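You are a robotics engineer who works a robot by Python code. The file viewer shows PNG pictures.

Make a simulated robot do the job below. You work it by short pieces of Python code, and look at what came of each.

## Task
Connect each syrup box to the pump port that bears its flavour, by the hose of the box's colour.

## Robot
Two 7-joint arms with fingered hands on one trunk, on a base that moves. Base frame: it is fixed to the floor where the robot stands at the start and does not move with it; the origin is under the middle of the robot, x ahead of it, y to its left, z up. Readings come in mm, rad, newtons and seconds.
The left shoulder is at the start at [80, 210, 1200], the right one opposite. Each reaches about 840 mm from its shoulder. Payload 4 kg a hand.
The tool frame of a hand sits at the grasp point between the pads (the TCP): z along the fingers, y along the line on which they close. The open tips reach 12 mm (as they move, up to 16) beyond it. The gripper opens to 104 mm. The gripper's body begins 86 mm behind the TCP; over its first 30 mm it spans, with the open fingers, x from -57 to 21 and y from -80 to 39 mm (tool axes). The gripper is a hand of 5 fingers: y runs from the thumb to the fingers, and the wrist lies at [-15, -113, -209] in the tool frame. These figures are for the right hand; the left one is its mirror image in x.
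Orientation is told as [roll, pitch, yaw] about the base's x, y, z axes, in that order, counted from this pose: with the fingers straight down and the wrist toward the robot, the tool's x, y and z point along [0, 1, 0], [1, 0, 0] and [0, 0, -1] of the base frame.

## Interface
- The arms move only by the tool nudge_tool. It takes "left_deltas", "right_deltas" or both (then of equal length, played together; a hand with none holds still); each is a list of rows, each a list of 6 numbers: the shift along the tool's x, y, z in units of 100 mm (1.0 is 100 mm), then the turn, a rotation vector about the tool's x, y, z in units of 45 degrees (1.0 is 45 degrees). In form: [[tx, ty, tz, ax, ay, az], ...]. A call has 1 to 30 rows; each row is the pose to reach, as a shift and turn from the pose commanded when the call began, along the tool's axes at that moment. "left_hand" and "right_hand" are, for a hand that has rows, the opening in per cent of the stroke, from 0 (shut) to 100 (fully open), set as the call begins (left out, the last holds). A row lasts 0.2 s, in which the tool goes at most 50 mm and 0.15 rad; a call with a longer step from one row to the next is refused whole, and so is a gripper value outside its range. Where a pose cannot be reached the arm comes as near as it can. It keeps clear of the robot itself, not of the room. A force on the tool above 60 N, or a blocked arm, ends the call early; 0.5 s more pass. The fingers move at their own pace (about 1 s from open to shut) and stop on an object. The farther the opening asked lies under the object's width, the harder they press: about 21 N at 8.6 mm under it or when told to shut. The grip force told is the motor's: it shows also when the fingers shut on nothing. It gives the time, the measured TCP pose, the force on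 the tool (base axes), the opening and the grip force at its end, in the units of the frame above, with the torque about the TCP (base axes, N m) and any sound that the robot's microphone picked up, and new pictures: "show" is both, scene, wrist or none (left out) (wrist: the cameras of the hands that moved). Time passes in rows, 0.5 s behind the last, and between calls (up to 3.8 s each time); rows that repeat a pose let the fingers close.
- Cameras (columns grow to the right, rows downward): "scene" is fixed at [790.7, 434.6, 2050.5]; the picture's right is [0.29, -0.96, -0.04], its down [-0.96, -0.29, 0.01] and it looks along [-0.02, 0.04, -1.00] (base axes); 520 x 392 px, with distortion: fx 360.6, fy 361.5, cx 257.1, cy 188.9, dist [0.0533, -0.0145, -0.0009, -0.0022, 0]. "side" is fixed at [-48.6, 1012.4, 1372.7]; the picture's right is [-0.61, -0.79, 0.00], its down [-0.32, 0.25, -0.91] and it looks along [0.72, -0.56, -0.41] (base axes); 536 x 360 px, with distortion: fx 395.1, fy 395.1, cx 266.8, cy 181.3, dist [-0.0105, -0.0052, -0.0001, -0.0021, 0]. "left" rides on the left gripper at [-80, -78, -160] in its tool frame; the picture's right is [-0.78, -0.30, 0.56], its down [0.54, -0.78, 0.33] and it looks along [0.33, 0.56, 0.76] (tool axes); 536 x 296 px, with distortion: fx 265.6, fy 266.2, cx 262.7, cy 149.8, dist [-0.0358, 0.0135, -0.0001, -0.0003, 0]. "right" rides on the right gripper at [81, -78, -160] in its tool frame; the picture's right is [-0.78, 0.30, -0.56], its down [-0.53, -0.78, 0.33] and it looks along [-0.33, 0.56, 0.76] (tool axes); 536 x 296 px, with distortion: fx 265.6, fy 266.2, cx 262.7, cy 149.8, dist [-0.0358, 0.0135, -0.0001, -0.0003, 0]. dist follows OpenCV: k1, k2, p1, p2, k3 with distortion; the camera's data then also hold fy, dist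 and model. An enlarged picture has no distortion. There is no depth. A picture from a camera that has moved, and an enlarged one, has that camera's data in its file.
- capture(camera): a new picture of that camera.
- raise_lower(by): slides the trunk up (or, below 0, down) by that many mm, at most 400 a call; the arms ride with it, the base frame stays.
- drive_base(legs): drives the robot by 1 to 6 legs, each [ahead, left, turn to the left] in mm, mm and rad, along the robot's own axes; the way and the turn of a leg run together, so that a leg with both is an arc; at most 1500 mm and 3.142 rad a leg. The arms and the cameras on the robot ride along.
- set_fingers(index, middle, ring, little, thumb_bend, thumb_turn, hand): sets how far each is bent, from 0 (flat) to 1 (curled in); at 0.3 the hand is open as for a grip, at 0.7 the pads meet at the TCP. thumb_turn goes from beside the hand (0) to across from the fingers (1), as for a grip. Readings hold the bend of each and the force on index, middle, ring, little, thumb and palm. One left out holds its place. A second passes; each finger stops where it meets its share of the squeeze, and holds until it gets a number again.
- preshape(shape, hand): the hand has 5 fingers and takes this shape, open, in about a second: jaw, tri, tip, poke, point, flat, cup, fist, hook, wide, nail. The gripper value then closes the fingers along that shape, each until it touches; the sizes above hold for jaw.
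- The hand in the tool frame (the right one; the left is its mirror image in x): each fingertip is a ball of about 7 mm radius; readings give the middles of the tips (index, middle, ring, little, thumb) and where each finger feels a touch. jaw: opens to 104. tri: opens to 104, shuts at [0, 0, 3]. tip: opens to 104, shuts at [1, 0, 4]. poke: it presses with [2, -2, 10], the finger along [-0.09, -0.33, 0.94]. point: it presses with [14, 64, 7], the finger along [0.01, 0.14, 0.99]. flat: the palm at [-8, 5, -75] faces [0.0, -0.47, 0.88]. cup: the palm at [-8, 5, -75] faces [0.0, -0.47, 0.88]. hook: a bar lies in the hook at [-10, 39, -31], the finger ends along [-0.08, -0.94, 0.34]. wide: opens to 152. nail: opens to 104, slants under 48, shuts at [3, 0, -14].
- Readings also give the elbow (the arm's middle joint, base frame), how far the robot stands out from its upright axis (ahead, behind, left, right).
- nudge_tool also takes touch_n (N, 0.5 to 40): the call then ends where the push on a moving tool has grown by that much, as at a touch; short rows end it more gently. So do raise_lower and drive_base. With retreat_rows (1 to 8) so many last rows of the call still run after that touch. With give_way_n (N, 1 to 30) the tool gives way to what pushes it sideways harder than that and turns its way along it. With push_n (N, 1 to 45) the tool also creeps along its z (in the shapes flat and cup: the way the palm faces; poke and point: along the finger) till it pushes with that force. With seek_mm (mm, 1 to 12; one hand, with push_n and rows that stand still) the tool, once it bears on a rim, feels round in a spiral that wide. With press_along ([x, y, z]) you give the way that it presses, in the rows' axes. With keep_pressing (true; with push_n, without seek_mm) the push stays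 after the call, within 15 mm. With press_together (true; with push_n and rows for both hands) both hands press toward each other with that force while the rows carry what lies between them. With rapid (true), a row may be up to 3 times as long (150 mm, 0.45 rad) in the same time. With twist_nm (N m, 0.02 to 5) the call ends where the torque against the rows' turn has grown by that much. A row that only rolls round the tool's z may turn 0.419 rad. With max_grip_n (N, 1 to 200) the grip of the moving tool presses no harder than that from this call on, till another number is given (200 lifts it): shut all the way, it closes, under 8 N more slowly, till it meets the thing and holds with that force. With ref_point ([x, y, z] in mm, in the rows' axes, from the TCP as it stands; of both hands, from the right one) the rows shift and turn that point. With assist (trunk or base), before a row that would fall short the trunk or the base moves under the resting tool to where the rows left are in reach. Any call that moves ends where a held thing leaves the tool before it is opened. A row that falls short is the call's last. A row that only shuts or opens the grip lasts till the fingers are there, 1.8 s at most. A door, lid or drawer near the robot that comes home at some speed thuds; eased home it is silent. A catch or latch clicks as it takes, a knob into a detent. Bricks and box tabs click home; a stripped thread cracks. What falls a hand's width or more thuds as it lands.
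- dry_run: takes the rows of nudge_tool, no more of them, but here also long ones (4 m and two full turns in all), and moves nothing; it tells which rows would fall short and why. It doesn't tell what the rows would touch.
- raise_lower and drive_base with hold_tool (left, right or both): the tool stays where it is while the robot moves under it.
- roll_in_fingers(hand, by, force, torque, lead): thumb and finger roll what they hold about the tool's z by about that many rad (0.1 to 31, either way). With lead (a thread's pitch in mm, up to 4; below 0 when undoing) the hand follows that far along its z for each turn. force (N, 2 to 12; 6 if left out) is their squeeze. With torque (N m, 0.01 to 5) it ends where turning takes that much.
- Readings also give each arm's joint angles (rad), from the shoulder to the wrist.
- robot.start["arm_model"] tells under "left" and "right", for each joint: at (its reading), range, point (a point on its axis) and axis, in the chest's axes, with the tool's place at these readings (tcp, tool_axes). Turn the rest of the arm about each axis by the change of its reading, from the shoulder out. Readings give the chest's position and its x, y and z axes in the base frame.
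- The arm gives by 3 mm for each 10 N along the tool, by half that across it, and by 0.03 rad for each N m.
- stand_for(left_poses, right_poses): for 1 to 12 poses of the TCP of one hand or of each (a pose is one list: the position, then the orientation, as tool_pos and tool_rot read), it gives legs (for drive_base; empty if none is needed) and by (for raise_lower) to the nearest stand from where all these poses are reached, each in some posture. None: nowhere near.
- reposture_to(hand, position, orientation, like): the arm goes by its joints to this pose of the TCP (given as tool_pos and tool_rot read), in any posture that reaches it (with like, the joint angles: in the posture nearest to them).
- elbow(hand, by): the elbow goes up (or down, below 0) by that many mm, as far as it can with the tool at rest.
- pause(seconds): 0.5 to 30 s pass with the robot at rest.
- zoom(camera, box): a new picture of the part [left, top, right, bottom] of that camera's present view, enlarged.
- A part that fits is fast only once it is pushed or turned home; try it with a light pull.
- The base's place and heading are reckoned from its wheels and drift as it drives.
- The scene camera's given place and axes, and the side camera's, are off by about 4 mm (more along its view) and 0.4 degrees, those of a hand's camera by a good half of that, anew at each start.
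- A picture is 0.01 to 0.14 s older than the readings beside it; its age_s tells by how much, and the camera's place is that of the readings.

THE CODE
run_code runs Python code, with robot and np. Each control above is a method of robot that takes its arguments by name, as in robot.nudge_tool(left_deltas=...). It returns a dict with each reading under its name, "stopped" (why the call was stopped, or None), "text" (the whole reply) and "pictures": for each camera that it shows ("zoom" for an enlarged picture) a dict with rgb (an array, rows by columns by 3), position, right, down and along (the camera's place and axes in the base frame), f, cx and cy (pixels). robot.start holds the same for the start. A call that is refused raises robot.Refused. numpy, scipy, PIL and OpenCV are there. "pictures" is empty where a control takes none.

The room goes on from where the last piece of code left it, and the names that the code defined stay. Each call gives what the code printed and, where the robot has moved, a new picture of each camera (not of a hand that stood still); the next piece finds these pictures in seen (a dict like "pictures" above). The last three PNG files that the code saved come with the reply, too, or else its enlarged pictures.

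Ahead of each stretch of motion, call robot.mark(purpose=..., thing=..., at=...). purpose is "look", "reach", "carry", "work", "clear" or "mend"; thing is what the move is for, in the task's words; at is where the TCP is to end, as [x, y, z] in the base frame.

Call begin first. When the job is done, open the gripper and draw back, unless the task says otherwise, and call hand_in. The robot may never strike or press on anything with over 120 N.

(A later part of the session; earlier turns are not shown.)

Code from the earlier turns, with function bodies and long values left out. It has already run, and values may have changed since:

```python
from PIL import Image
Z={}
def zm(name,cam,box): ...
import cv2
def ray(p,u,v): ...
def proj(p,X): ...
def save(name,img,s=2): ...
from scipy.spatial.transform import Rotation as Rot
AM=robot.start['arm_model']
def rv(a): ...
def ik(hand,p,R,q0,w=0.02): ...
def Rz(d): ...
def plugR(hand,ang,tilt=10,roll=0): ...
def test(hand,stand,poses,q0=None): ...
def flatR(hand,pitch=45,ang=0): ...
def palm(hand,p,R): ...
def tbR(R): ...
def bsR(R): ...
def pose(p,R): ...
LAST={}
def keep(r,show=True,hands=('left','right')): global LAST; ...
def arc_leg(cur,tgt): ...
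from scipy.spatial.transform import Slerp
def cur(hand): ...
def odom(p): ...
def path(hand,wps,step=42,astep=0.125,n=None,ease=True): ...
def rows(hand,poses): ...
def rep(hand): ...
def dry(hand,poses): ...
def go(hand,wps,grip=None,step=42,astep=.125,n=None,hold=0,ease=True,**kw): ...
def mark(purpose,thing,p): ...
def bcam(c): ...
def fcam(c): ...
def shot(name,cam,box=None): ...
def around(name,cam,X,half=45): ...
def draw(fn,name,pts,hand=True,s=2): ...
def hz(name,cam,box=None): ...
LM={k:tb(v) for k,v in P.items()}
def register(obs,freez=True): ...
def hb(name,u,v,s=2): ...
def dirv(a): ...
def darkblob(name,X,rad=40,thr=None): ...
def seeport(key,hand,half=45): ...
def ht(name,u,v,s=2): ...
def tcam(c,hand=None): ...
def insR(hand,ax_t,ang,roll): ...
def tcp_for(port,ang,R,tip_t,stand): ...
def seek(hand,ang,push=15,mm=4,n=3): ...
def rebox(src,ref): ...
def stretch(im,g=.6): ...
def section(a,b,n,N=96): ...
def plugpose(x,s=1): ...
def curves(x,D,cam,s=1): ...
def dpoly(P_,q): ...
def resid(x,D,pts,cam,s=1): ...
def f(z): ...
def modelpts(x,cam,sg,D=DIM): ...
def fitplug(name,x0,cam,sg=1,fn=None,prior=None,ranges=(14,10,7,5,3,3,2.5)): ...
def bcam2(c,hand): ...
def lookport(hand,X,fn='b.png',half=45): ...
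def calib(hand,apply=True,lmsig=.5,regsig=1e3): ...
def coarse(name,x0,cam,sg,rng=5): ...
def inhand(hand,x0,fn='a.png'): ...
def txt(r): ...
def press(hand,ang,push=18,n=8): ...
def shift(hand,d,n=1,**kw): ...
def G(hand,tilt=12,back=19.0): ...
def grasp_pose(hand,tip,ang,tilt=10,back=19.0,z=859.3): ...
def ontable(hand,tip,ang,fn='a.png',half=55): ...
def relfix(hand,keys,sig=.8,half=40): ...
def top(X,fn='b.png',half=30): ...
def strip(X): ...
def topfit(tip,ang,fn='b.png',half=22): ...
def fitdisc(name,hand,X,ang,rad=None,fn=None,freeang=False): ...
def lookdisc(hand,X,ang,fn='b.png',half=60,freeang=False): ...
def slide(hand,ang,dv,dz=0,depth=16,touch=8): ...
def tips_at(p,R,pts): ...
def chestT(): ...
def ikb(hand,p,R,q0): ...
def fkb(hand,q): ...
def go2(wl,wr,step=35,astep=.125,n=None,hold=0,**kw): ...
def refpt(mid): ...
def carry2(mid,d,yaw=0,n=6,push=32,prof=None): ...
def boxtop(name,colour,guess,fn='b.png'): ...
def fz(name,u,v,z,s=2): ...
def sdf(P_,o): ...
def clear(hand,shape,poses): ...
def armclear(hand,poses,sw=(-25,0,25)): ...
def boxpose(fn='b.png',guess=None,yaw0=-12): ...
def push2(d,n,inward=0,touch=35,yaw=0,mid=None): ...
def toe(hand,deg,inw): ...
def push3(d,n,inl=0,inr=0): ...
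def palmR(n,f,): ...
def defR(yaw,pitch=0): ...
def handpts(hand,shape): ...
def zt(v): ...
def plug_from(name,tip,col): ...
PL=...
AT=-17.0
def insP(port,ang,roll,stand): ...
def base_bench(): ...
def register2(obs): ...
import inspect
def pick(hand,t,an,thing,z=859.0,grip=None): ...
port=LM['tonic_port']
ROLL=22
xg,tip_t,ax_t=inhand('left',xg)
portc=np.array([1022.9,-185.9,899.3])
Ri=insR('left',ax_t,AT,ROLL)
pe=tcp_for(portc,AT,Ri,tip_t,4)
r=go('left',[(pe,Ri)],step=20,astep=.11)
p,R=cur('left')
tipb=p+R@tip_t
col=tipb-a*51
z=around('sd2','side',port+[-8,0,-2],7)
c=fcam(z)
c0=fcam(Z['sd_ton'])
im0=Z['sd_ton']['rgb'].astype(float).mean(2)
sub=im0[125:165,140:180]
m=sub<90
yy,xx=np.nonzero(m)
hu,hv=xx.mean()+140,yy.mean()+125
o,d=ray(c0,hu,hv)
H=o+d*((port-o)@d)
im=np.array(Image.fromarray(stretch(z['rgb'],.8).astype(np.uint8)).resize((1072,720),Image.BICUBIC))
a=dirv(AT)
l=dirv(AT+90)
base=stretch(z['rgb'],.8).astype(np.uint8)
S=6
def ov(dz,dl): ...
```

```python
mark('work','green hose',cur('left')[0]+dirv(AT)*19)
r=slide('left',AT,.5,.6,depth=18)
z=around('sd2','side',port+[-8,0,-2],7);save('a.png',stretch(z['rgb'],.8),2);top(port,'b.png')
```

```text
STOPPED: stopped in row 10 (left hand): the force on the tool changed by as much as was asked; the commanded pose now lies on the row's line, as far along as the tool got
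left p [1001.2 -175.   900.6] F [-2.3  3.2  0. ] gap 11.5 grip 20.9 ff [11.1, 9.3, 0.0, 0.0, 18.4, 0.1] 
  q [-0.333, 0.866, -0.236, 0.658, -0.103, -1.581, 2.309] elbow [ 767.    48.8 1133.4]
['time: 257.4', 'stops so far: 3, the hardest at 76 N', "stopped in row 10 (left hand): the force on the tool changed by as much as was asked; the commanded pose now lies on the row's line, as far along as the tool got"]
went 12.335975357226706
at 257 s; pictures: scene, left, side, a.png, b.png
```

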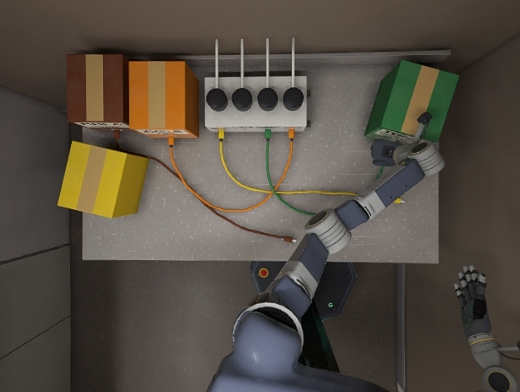

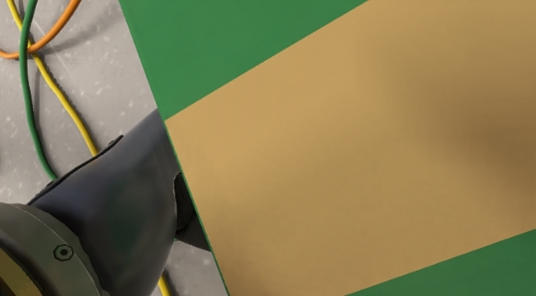

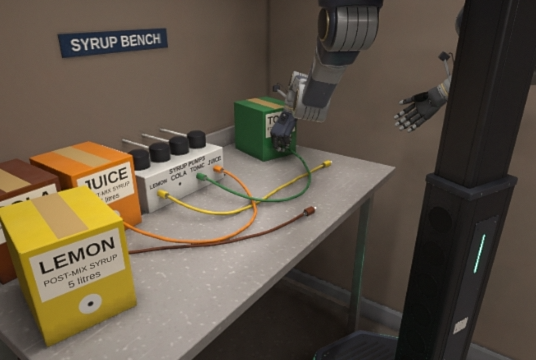

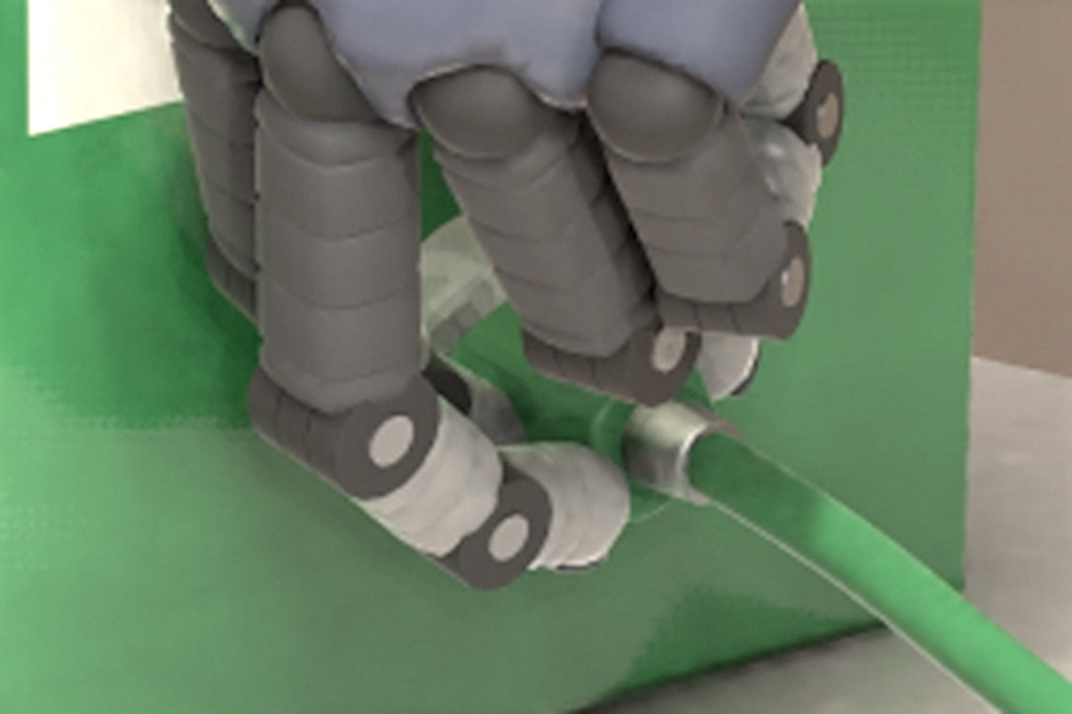

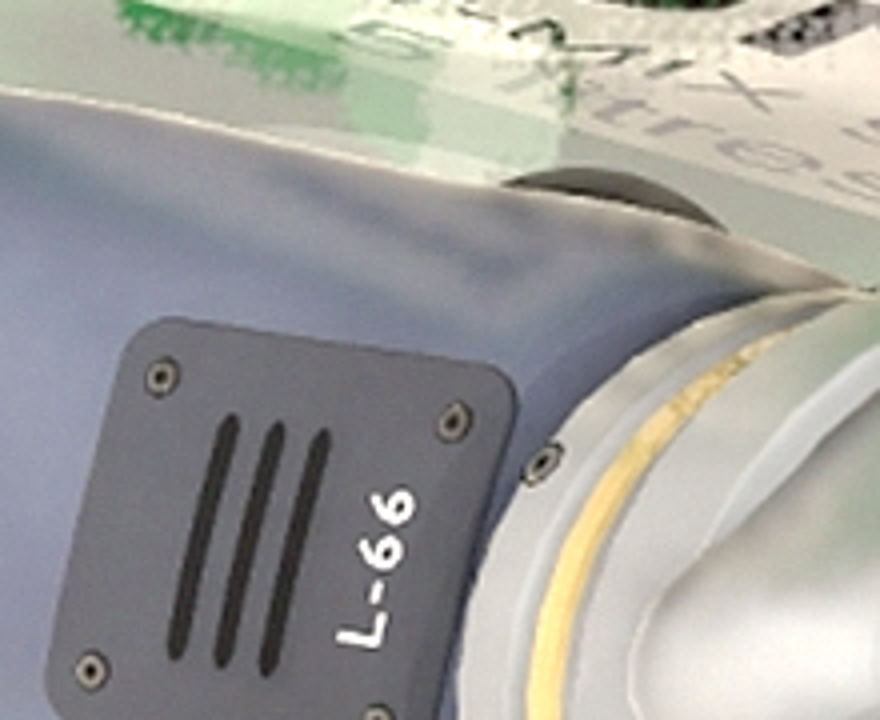

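```python
r=press('left',AT-7,19,9)
z=around('sd2','side',port+[-8,0,-2],7);save('a.png',stretch(z['rgb'],.8),2)
```

```text
left p [1009.7 -178.5  900.7] F [-15.7   7.4   0.5] gap 12.0 grip 20.8 ff [12.8, 9.3, 0.0, 0.0, 19.5, 0.1] 
  q [-0.339, 0.923, -0.229, 0.559, -0.096, -1.546, 2.3] elbow [ 772.7   40.9 1143.7]
['time: 259.4', 'heard: snap', 'stops so far: 3, the hardest at 76 N']
mean F [-10.7   6.4  -0.1] [[-8.9, 7.0, 4.2], [8.7, 7.5, 3.7], None, None, [0.9, -10.1, 3.5]]
at 259 s; pictures: scene, left, side, a.png
```

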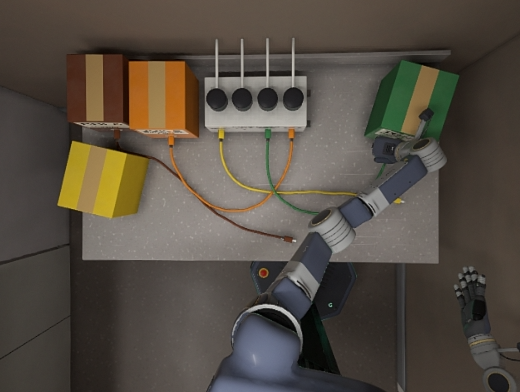

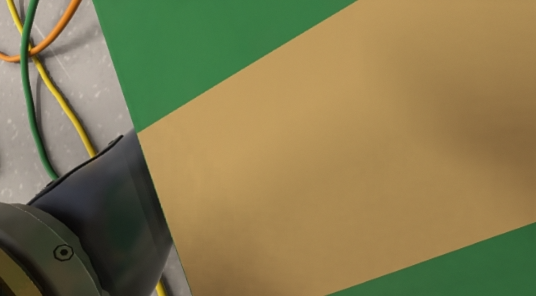

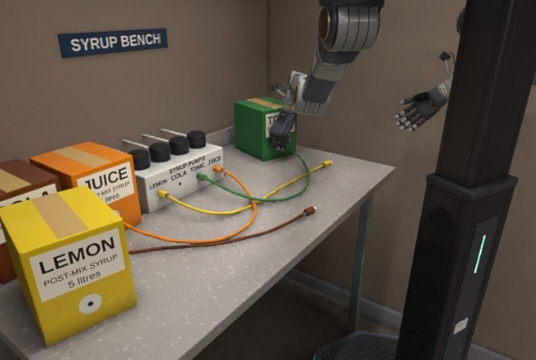

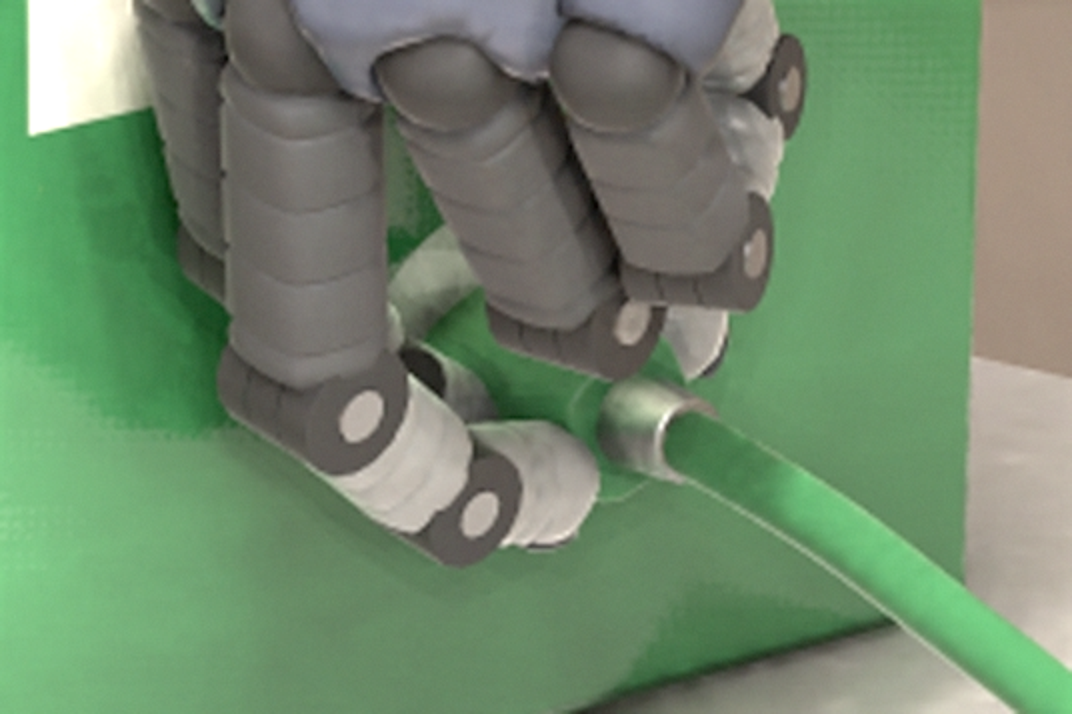

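```python
r=press('left',AT-7+180,3,8)
z=around('br','scene',PL['b'][0]+[5,30,0],36);save('a.png',z['rgb'],2)
z=zm('all','scene',[90,110,430,270]);save('b.png',z['rgb'],2)
```

```text
left p [1005.4 -178.8  902. ] F [ 3.7 -1.7 -1.4] gap 11.6 grip 20.8 ff [10.6, 7.8, 0.0, 0.0, 18.0, 0.0] 
  q [-0.333, 0.867, -0.234, 0.661, -0.11, -1.573, 2.309] elbow [ 768.5   45.8 1132.5]
['time: 261.2', 'stops so far: 3, the hardest at 76 N']
mean F [ 1.2  0.7 -1.4] [[-8.4, 7.2, 4.1], [7.8, 7.7, 2.8], None, None, [-1.4, -11.1, 2.6]]
at 261 s; pictures: scene, left, side, a.png, b.png
```

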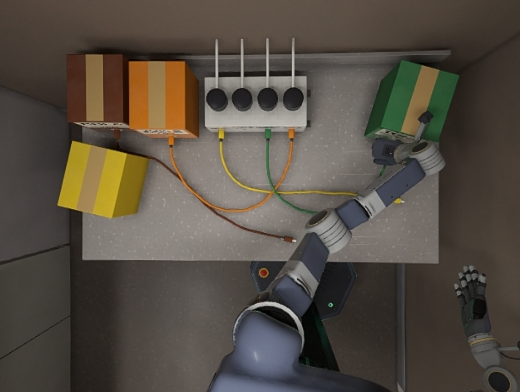

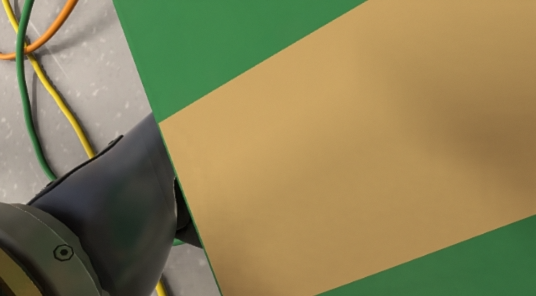

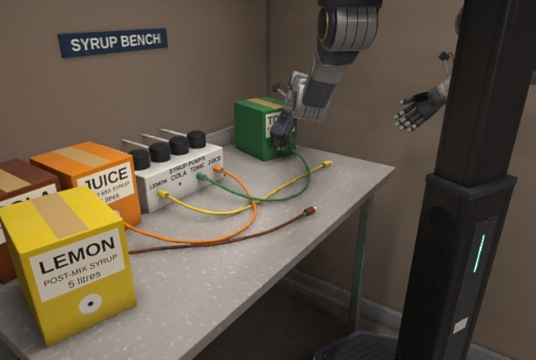

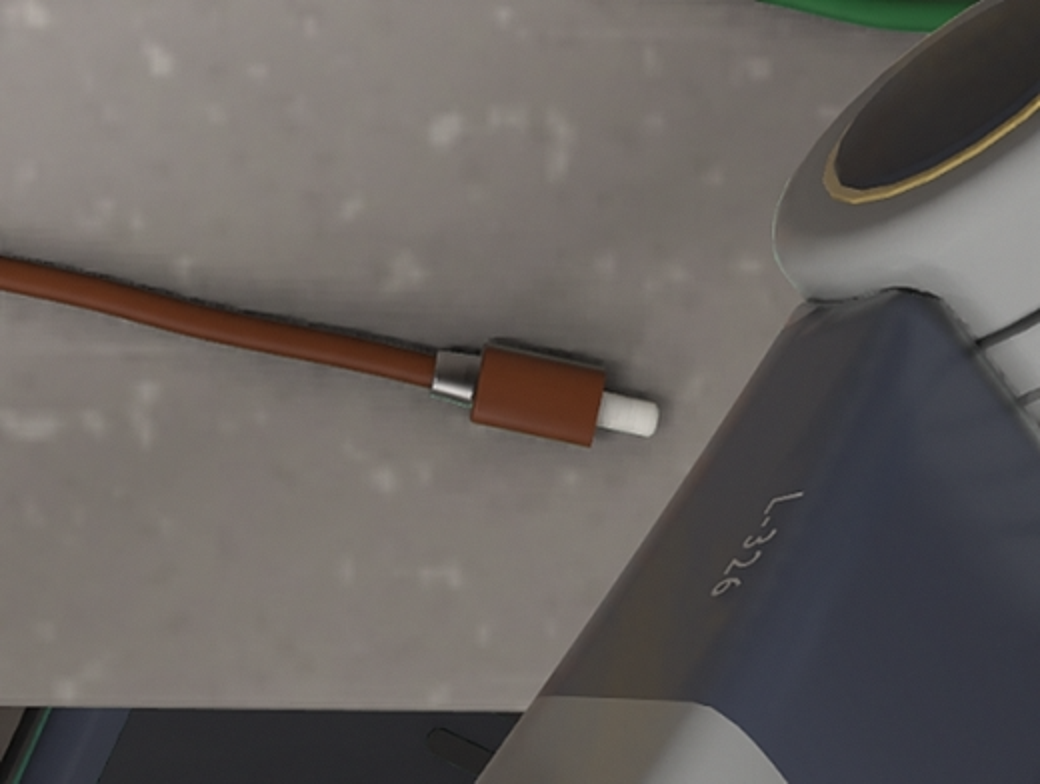

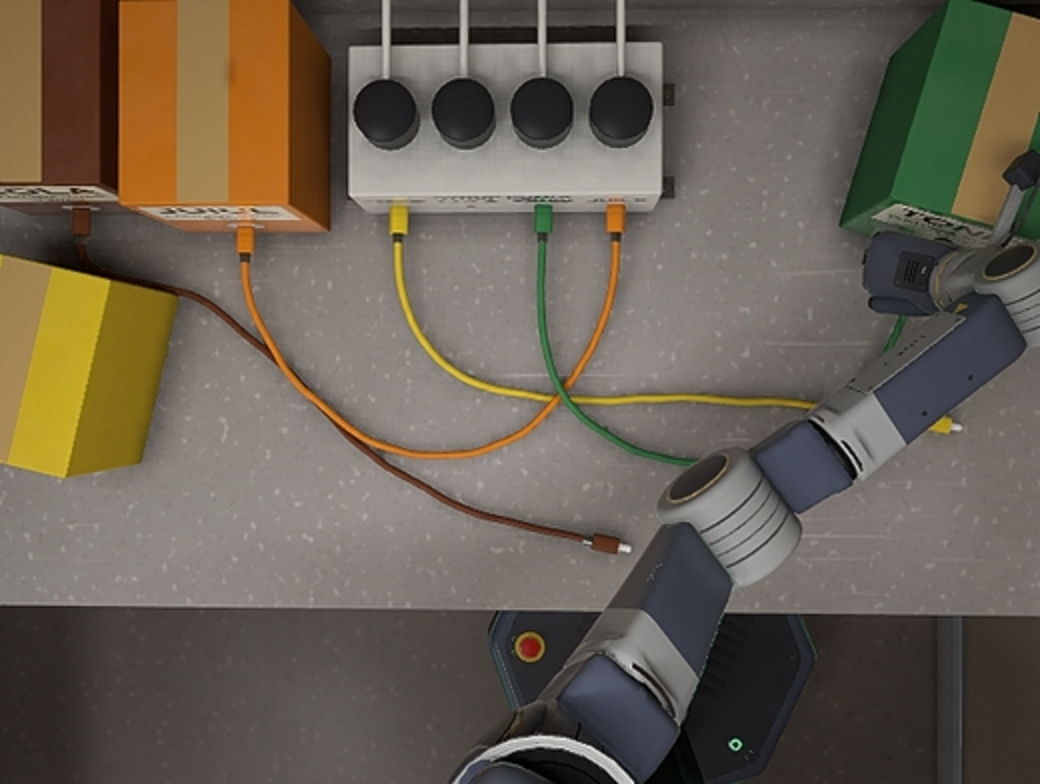

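```python
PL['b']=plug_from('br',(658,419),(434,371))
t,an=PL['b']
pg,Rg=grasp_pose('left',t,an,z=860.2)
p,R=cur('left');Rm=Slerp([0,1],Rot.from_matrix([R,Rg]))
wps=[(p-dirv(AT)*20+[0,0,36],R),(np.array([860,-40,950.]),Rm(.45).as_matrix()),(pg+[0,0,30],Rg)]
ps=path('left',wps,38,.12);print(len(ps));d=dry('left',ps+[(pg,Rg)]);clear('left','shut',ps);armclear('left',ps)
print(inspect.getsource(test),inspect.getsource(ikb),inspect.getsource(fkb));print(AM['left']['range']);print(chestT(),base_bench())
```

```text
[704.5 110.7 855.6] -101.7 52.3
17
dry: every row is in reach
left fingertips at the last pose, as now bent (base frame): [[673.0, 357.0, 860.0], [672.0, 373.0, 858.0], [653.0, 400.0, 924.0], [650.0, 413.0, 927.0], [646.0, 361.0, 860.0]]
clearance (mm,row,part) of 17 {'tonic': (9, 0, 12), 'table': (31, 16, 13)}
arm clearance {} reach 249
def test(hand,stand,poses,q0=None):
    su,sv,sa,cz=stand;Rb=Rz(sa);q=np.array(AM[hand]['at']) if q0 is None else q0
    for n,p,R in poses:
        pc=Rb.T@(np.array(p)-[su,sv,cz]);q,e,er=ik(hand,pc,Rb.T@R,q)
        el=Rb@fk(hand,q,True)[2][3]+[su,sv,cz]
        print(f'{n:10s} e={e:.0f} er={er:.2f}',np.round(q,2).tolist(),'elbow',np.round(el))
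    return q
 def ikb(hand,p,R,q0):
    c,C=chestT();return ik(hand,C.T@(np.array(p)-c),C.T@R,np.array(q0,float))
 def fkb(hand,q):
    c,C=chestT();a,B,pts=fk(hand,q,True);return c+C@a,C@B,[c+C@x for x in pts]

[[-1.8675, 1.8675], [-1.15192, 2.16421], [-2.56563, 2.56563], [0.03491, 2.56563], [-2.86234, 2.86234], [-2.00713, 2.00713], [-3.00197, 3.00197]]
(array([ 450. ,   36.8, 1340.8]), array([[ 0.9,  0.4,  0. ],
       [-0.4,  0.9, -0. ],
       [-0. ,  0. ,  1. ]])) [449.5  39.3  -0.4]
at 261 s; pictures: scene, side
```

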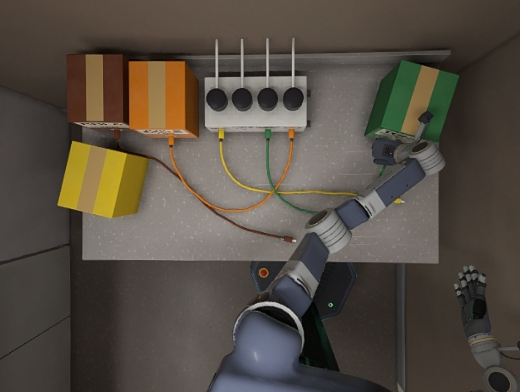

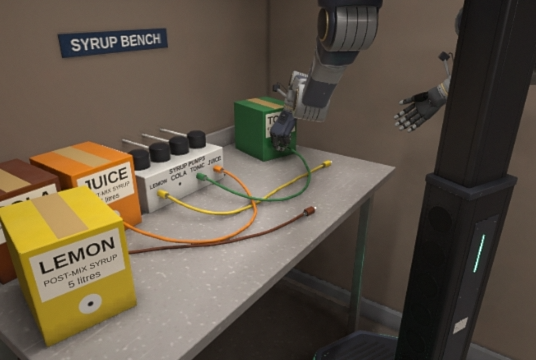

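```python
Ri=insR('left',ax_t,0,15);pe=tcp_for(LM['p2'],0,Ri,tip_t,55);pf=tcp_for(LM['p2'],0,Ri,tip_t,-14)
Rm2=Slerp([0,1],Rot.from_matrix([Rg,Ri]))
car=[(pg+[0,0,25],Rm2(.05).as_matrix()),(np.array([760,175,905.]),Rm2(.35).as_matrix()),(np.array([860,240,910.]),Rm2(.75).as_matrix()),(pe,Ri),(pf,Ri)]
d=dry('left',ps+[(pg,Rg)]+car)
q=np.array(LAST['left_joint angles'])
for P1,R1 in ps+[(pg,Rg)]+car:
    q,e,er=ikb('left',P1,R1,q);print(np.round(P1),np.round(q,2).tolist(),round(e),np.round(fkb('left',q)[2][3]))
```

```text
dry: every row is in reach
left fingertips at the last pose, as now bent (base frame): [[939.0, 613.0, 896.0], [925.0, 607.0, 893.0], [898.0, 599.0, 961.0], [886.0, 594.0, 965.0], [942.0, 586.0, 902.0]]
[1001. -178.  913.] [-0.57, 0.88, 0.43, 0.7, -0.62, -1.54, 2.13] 0 [ 719.    3. 1136.]
[ 990. -174.  936.] [-0.81, 1.0, 1.04, 0.83, -1.1, -1.47, 1.96] 0 [ 672.  -45. 1169.]
[ 970. -164.  942.] [-0.97, 1.04, 1.31, 1.01, -1.29, -1.37, 1.78] 0 [ 632.  -63. 1185.]
[ 951. -147.  945.] [-1.1, 1.03, 1.42, 1.19, -1.32, -1.31, 1.61] 0 [ 597.  -63. 1185.]
[ 930. -125.  947.] [-1.23, 1.0, 1.49, 1.37, -1.28, -1.27, 1.44] 0 [ 565.  -54. 1176.]
[ 909. -100.  949.] [-1.36, 0.95, 1.57, 1.54, -1.21, -1.23, 1.28] 0 [ 534.  -40. 1167.]
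[888. -74. 950.] [-1.48, 1.01, 1.74, 1.7, -1.2, -1.11, 1.08] 0 [ 503.  -40. 1183.]
[868. -49. 950.] [-1.53, 1.18, 1.96, 1.84, -1.19, -0.87, 0.8] 0 [ 484.  -58. 1234.]
[848. -26. 950.] [-1.54, 1.31, 2.14, 1.95, -1.06, -0.68, 0.48] 0 [ 478.  -69. 1273.]
[829.  -4. 947.] [-1.55, 1.36, 2.27, 2.06, -0.78, -0.59, 0.09] 0 [ 475.  -72. 1292.]
[809.  20. 942.] [-1.56, 1.38, 2.41, 2.14, -0.41, -0.58, -0.33] 0 [ 475.  -73. 1298.]
[790.  43. 935.] [-1.54, 1.37, 2.56, 2.2, -0.04, -0.65, -0.75] 0 [ 481.  -76. 1296.]
[771.  67. 926.] [-1.87, 1.13, 2.57, 2.23, -0.15, -0.76, -0.39] 8 [ 414.   -7. 1229.]
[752.  91. 915.] [-1.87, 1.08, 2.57, 2.24, -0.19, -0.87, -0.46] 23 [ 418.   -3. 1215.]
[733. 116. 904.] [-1.66, 1.05, 2.57, 2.25, -0.14, -1.06, -0.77] 38 [ 465.  -34. 1206.]
[719. 134. 895.] [-0.68, 1.01, 2.57, 2.17, -0.14, -1.64, -1.74] 47 [ 713.  -48. 1196.]
[713. 143. 890.] [-0.27, 0.98, 2.57, 2.11, -0.28, -1.82, -2.13] 48 [ 797.   17. 1187.]
[713. 143. 860.] [-0.27, 0.91, 2.57, 1.98, -0.26, -1.78, -2.1] 52 [ 790.   26. 1169.]
[713. 143. 885.] [-0.34, 0.98, 2.57, 2.11, -0.24, -1.76, -1.98] 52 [ 785.    5. 1187.]
[760. 175. 905.] [-1.16, 1.05, 2.57, 2.24, -0.14, -1.09, -0.73] 32 [ 590.  -74. 1205.]
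[860. 240. 910.] [-0.92, 1.01, 2.34, 2.07, -0.49, -0.86, 0.06] 0 [ 651.  -65. 1193.]
[977. 282. 900.] [-0.49, 0.85, 1.75, 1.6, -1.05, -1.11, 0.95] 0 [ 730.    1. 1145.]
[1046.  282.  900.] [-0.27, 0.86, 1.5, 1.33, -1.12, -1.15, 1.11] 0 [ 768.   33. 1144.]
at 261 s; pictures: scene, side
```

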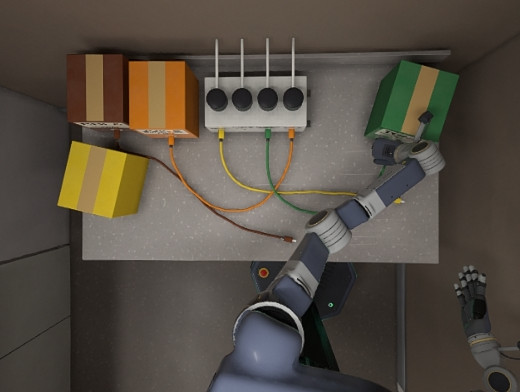

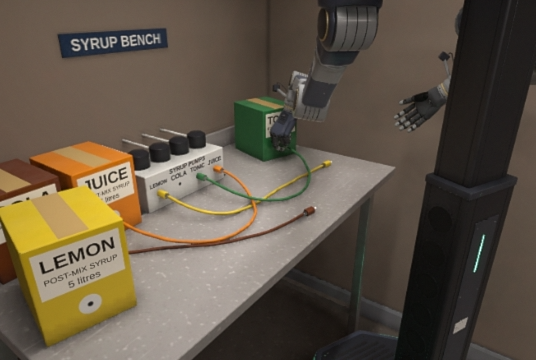

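```python
mark('clear','green hose',wps[0][0])
r=keep(robot.nudge_tool(left_deltas=[[0]*6],left_hand=40));rep('left')
mark('reach','brown hose',pg)
p,R=cur('left');wps[0]=(p-dirv(AT)*20+[0,0,36],R)
r=go('left',wps,step=38,astep=.12);txt(r)
t,an,x=ontable('left',*PL['b'])
top(LM['tonic_port'],'b.png')
```

```text
left p [1004.4 -177.5  902.8] F [-0.7  1.3  0.3] gap 42.0 grip 0.1 ff [0.1, 0.0, 0.1, 0.0, 0.0, 0.0] 
  q [-0.335, 0.871, -0.234, 0.654, -0.11, -1.573, 2.307] elbow [ 765.7   49.6 1132.6]
left p [709.8 144.8 889.3] F [ 0.9 -0.6  0.2] gap 42.0 grip 0.0 ff [0.0, 0.0, 0.0, 0.1, 0.1, 0.0] 
  q [-0.368, -1.131, 0.079, 2.152, -0.363, -0.417, 0.932] elbow [ 413.8  397.4 1230.7]
['time: 267.7', 'stops so far: 3, the hardest at 76 N']
ot110 front [-15.1   0.3  36. ] pitch,yaw,roll [9.1 0.2 2.6] tip [-28.7   0.4  38.2] inliers 126 / 129
tip bench [703.  110.4 856.8] ang -101.5 slope 1.1
at 268 s; pictures: scene, left, side, a.png, b.png
```

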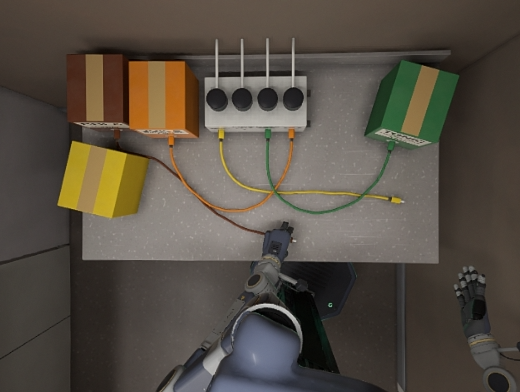

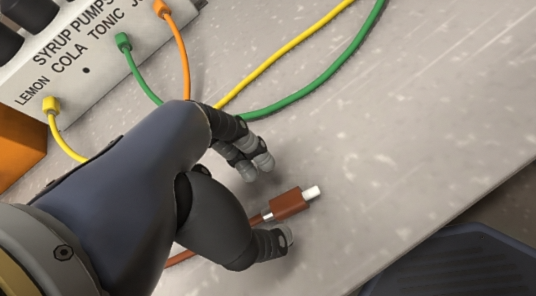

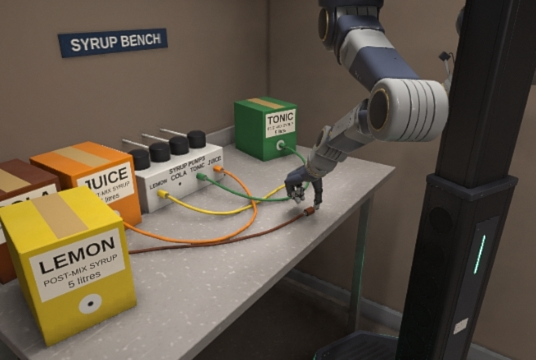

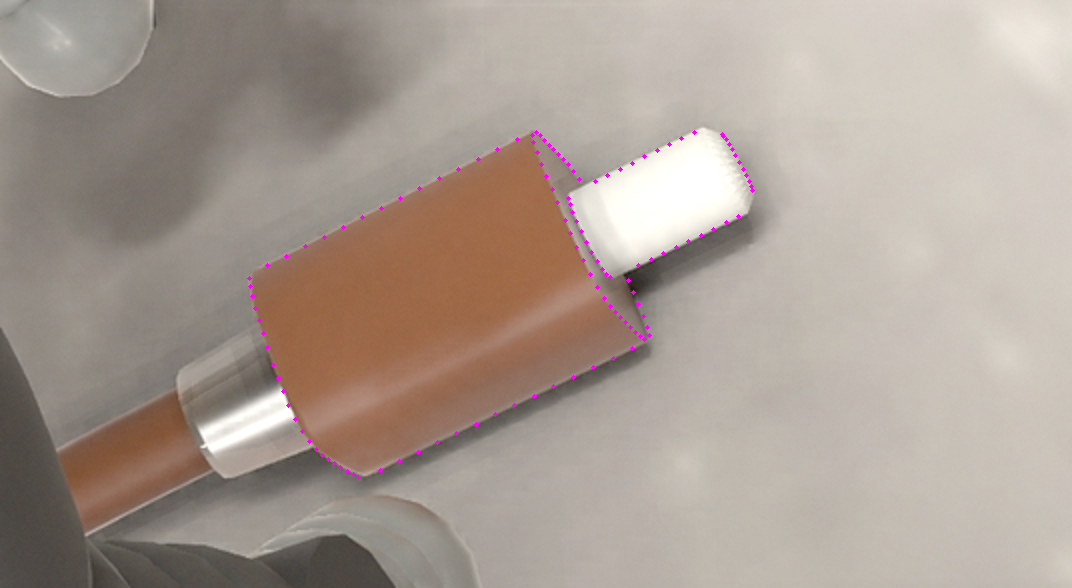

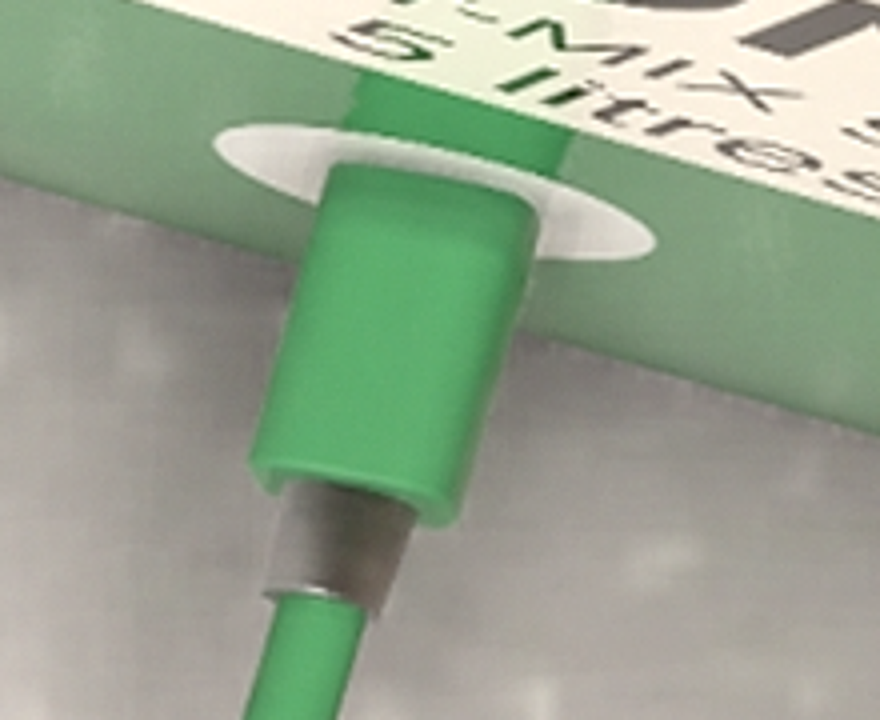

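```python
xg,tip_t,ax_t=pick('left',t,an,'brown hose',z=860.6,grip=34)
port=LM['p2'];Ri=insR('left',ax_t,0,15);pe=tcp_for(port,0,Ri,tip_t,55);pf=tcp_for(port,0,Ri,tip_t,-14)
p,R=cur('left');Rm2=Slerp([0,1],Rot.from_matrix([R,Ri]))
wps=[(p+[2,3,24],Rm2(.05).as_matrix()),(np.array([765,180,905.]),Rm2(.38).as_matrix()),(np.array([865,250,908.]),Rm2(.8).as_matrix()),(pe,Ri)]
ps=path('left',wps,30,.11);print(len(ps));d=dry('left',ps+[(pf,Ri)]);clear('left','shut',ps+[(pf,Ri)]);armclear('left',ps+[(pf,Ri)])
```

```text
left p [712.  143.3 862.4] F [0.  1.  1.3] gap 35.6 grip 0.2 ff [0.0, 2.4, 0.0, 0.0, 0.0, 0.0] 
  q [-0.344, -1.066, 0.07, 2.056, -0.382, -0.379, 0.927] elbow [ 412.9  388.  1213.6]
left p [711.5 143.4 862. ] F [ 0.2 -0.3  2. ] gap 12.3 grip 21.1 ff [9.4, 11.4, 0.0, 0.0, 19.3, 0.0] 
  q [-0.344, -1.066, 0.068, 2.054, -0.382, -0.38, 0.927] elbow [ 412.9  388.  1213.6]
['time: 270.7', 'stops so far: 3, the hardest at 76 N']
[[-9.1, 8.8, 3.2], [9.5, 7.9, 4.7], None, None, [0.0, -10.2, 3.1]]
ih111 front [-17.6  -0.1   8.7] pitch,yaw,roll [9.5 1.3 6.7] tip [-31.3   0.2  11. ] inliers 116 / 130
19
dry: every row is in reach
left fingertips at the last pose, as now bent (base frame): [[945.0, 611.0, 898.0], [928.0, 604.0, 895.0], [904.0, 593.0, 957.0], [892.0, 590.0, 962.0], [944.0, 583.0, 904.0]]
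clearance (mm,row,part) of 20 {'pump': (1, 19, 12), 'caps': (30, 19, 12), 'table': (13, 0, 13)}
arm clearance {} reach 445
at 271 s; pictures: scene, left, side, a.png
```

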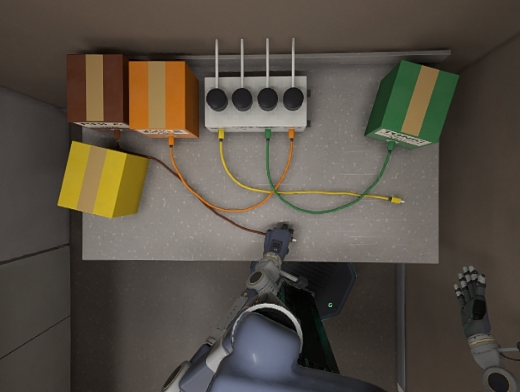

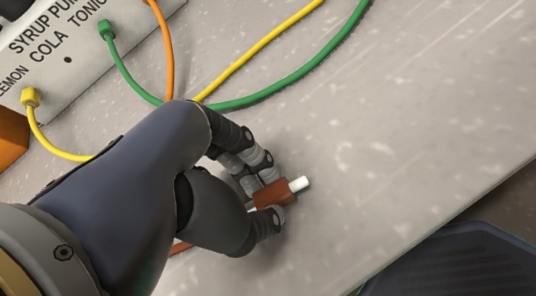

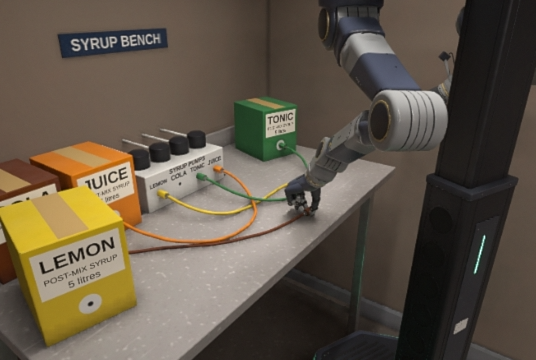

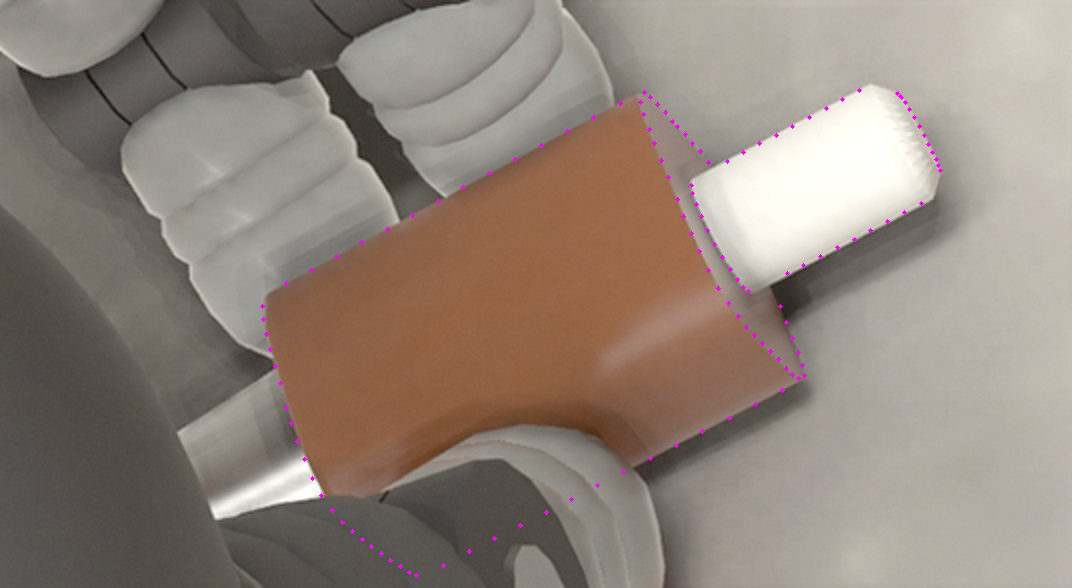

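```python
mark('carry','brown hose',pe)
r=go('left',wps,step=30,astep=.11);txt(r)
xg,tip_t,ax_t=inhand('left',xg)
off=relfix('left',['p2'])
p,R=cur('left');a=R@ax_t;print('tip now',p+R@tip_t,'yaw',np.degrees(np.arctan2(a[1],a[0])),'slope',np.degrees(np.arcsin(a[2])))
```

```text
left p [976.7 280.9 902.2] F [-0.6  0.7 -0.2] gap 11.5 grip 21.0 ff [9.5, 9.7, 0.0, 0.0, 19.5, 0.0] 
  q [0.314, 0.168, 0.237, 1.635, -0.405, -1.59, 1.456] elbow [ 639.1  187.5 1042.5]
['time: 275.6', 'stops so far: 3, the hardest at 76 N']
ih112 front [-17.2   0.1   9. ] pitch,yaw,roll [8.8 1.7 2.5] tip [-30.9   0.5  11.1] inliers 98 / 128
lp113 blob 260.2 147.4 [  49   76 1164] at z: [1063.5  278.5  896.4]
reading offset [ 1.   0.7  0.3  0.  -0.1  0.2] cost 2.5
tip now [1009.1  279.2  896.6] yaw 0.5376978843831366 slope 0.6906310341307238
at 276 s; pictures: scene, left, side, a.png, q0.png
```

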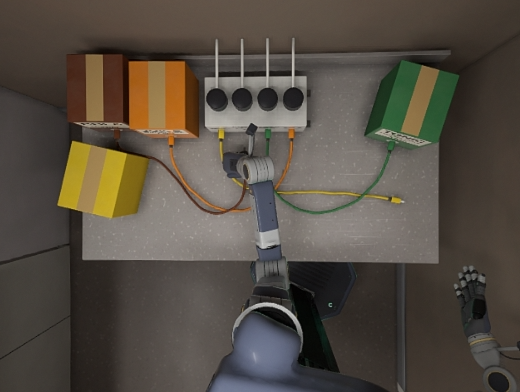

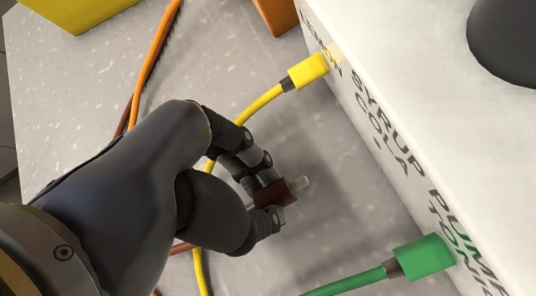

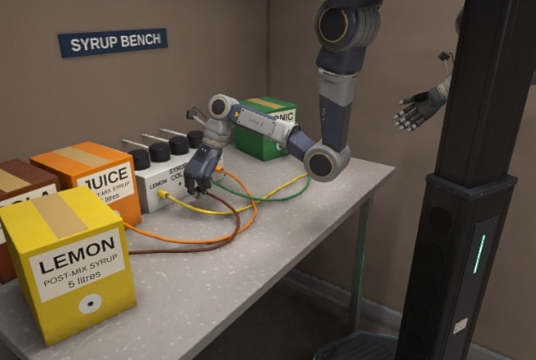

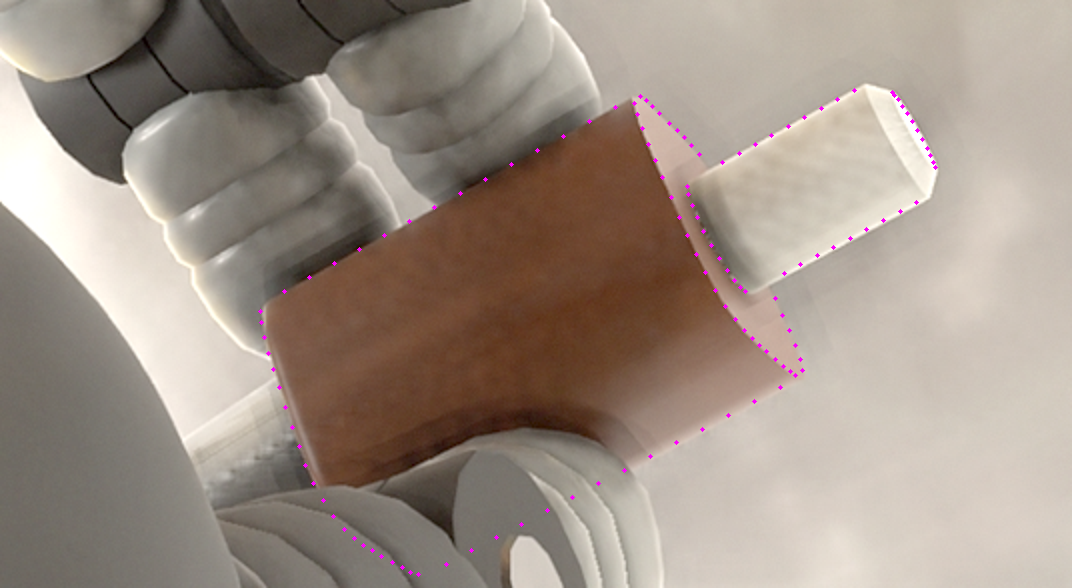

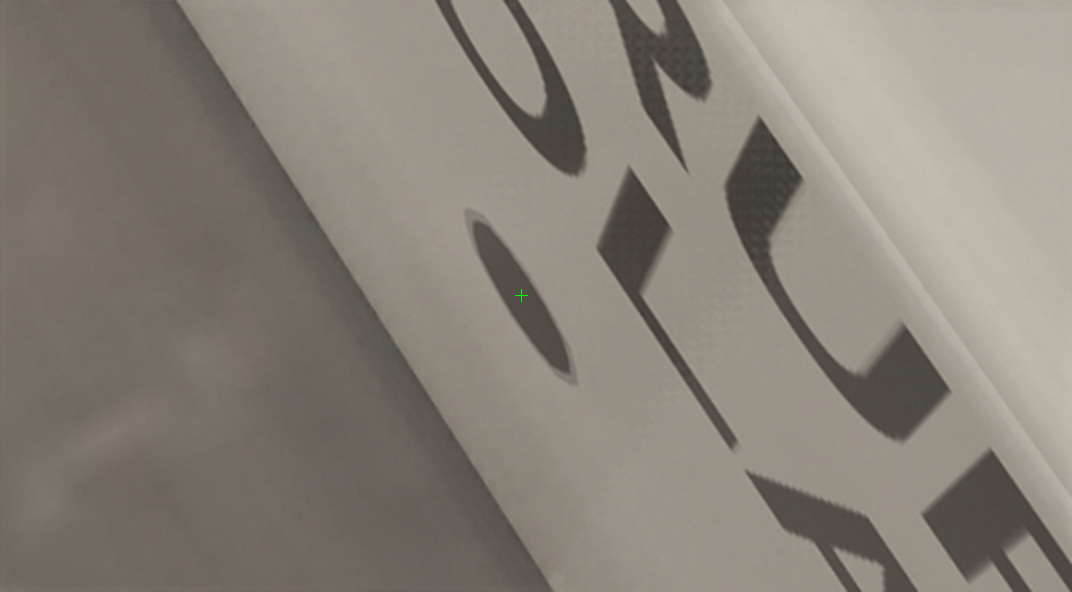

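```python
Ri=insR('left',ax_t,0,15);pe=tcp_for(port-off*[1,1,0],0,Ri,tip_t,3.5)
mark('carry','brown hose',pe)
r=go('left',[(pe,Ri)],step=18,astep=.11);txt(r)
p,R=cur('left');a=R@ax_t;tipb=p+R@tip_t;print('tip now',tipb,'yaw',np.degrees(np.arctan2(a[1],a[0])),'slope',np.degrees(np.arcsin(a[2])))
top(port,'b.png')
z=around('sd','side',port+[-20,0,0],28);c=fcam(z);im=np.array(Image.fromarray(stretch(z['rgb'],.8).astype(np.uint8)).resize((1072,720),Image.BICUBIC))
for X in (tipb-a*51.5,LM['p1']-dirv(0)*37.6,LM['p3']-dirv(0)*37.6):
    u,v=proj(c,X);print(X,2*u+1,2*v+1);cv2.drawMarker(im,(int(2*u+1),int(2*v+1)),(255,0,255),cv2.MARKER_CROSS,8,1)
print(np.array(proj(c,port+[0,0,1]))*2-np.array(proj(c,port))*2)
Image.fromarray(im).save('a.png')
```

```text
left p [1027.9  280.6  901.7] F [ 0.9  0.6 -0.5] gap 11.8 grip 20.8 ff [9.3, 10.5, 0.1, 0.1, 20.1, 0.0] 
  q [0.332, 0.342, 0.236, 1.429, -0.44, -1.559, 1.445] elbow [ 690.2  183.5 1053.2]
['time: 277.0', 'stops so far: 3, the hardest at 76 N']
tip now [1060.2  278.7  895.8] yaw 0.13292758374913752 slope 0.02790149149745915
[1008.7  278.6  895.7] 721.5317949919768 432.52296716267097
[1027.1  354.3  896.4] 245.4350906272282 579.4934439154356
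[1027.   204.   896.4] 980.3604627679983 236.64729461954212
[-0.6 -6. ]
at 277 s; pictures: scene, left, side, b.png, a.png
```

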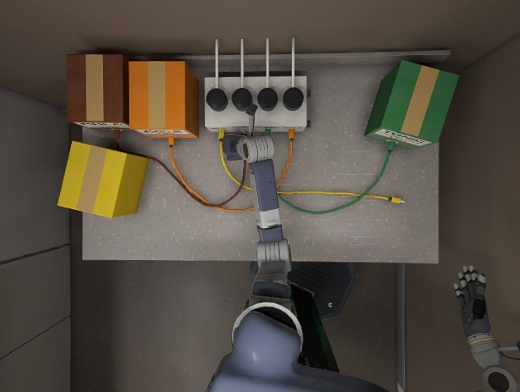

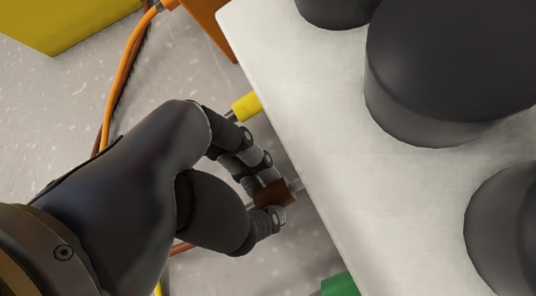

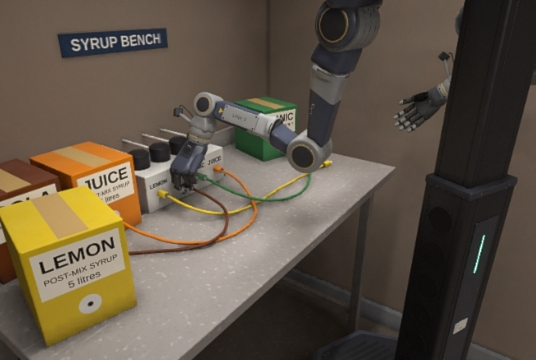

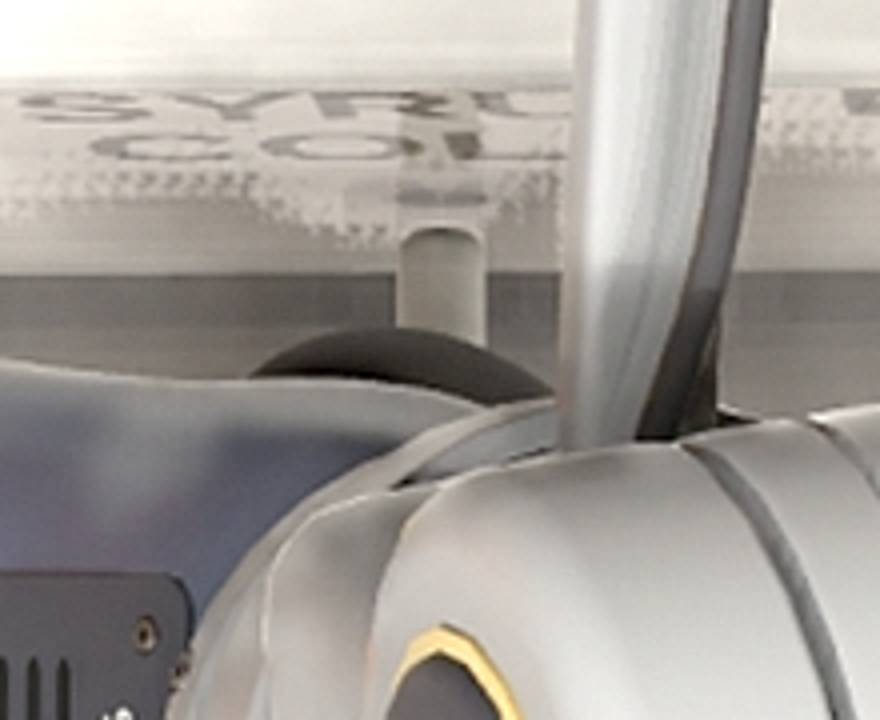

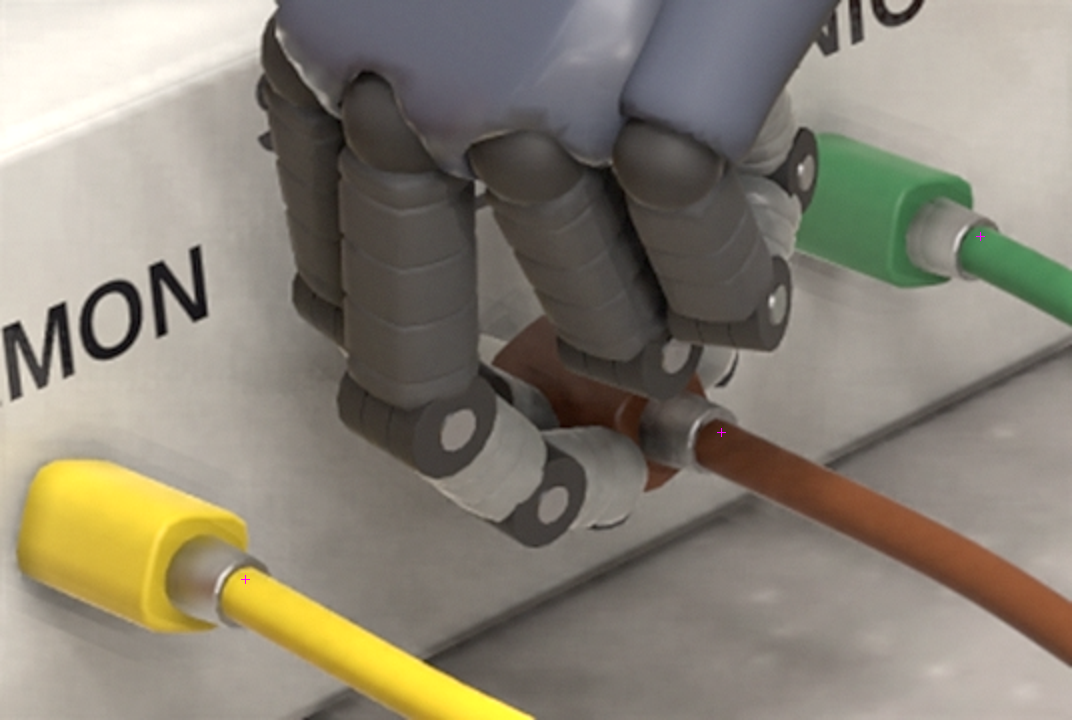

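```python
mark('work','brown hose',cur('left')[0]+dirv(0)*17)
r=slide('left',0,.4,.5,depth=16)
z=around('sd','side',port+[-20,0,0],28);save('a.png',stretch(z['rgb'],.8),2)
```

```text
STOPPED: stopped in row 9 (left hand): the force on the tool changed by as much as was asked; the commanded pose now lies on the row's line, as far along as the tool got
left p [1040.1  281.7  902.1] F [-2.7  1.   1.6] gap 11.2 grip 20.7 ff [8.3, 12.3, 0.0, 0.0, 20.8, 0.0] 
  q [0.339, 0.382, 0.237, 1.377, -0.452, -1.553, 1.449] elbow [ 699.7  184.5 1053.8]
['time: 279.3', 'stops so far: 3, the hardest at 76 N', "stopped in row 9 (left hand): the force on the tool changed by as much as was asked; the commanded pose now lies on the row's line, as far along as the tool got"]
went 12.229037033097939
at 279 s; pictures: scene, left, side, a.png
```

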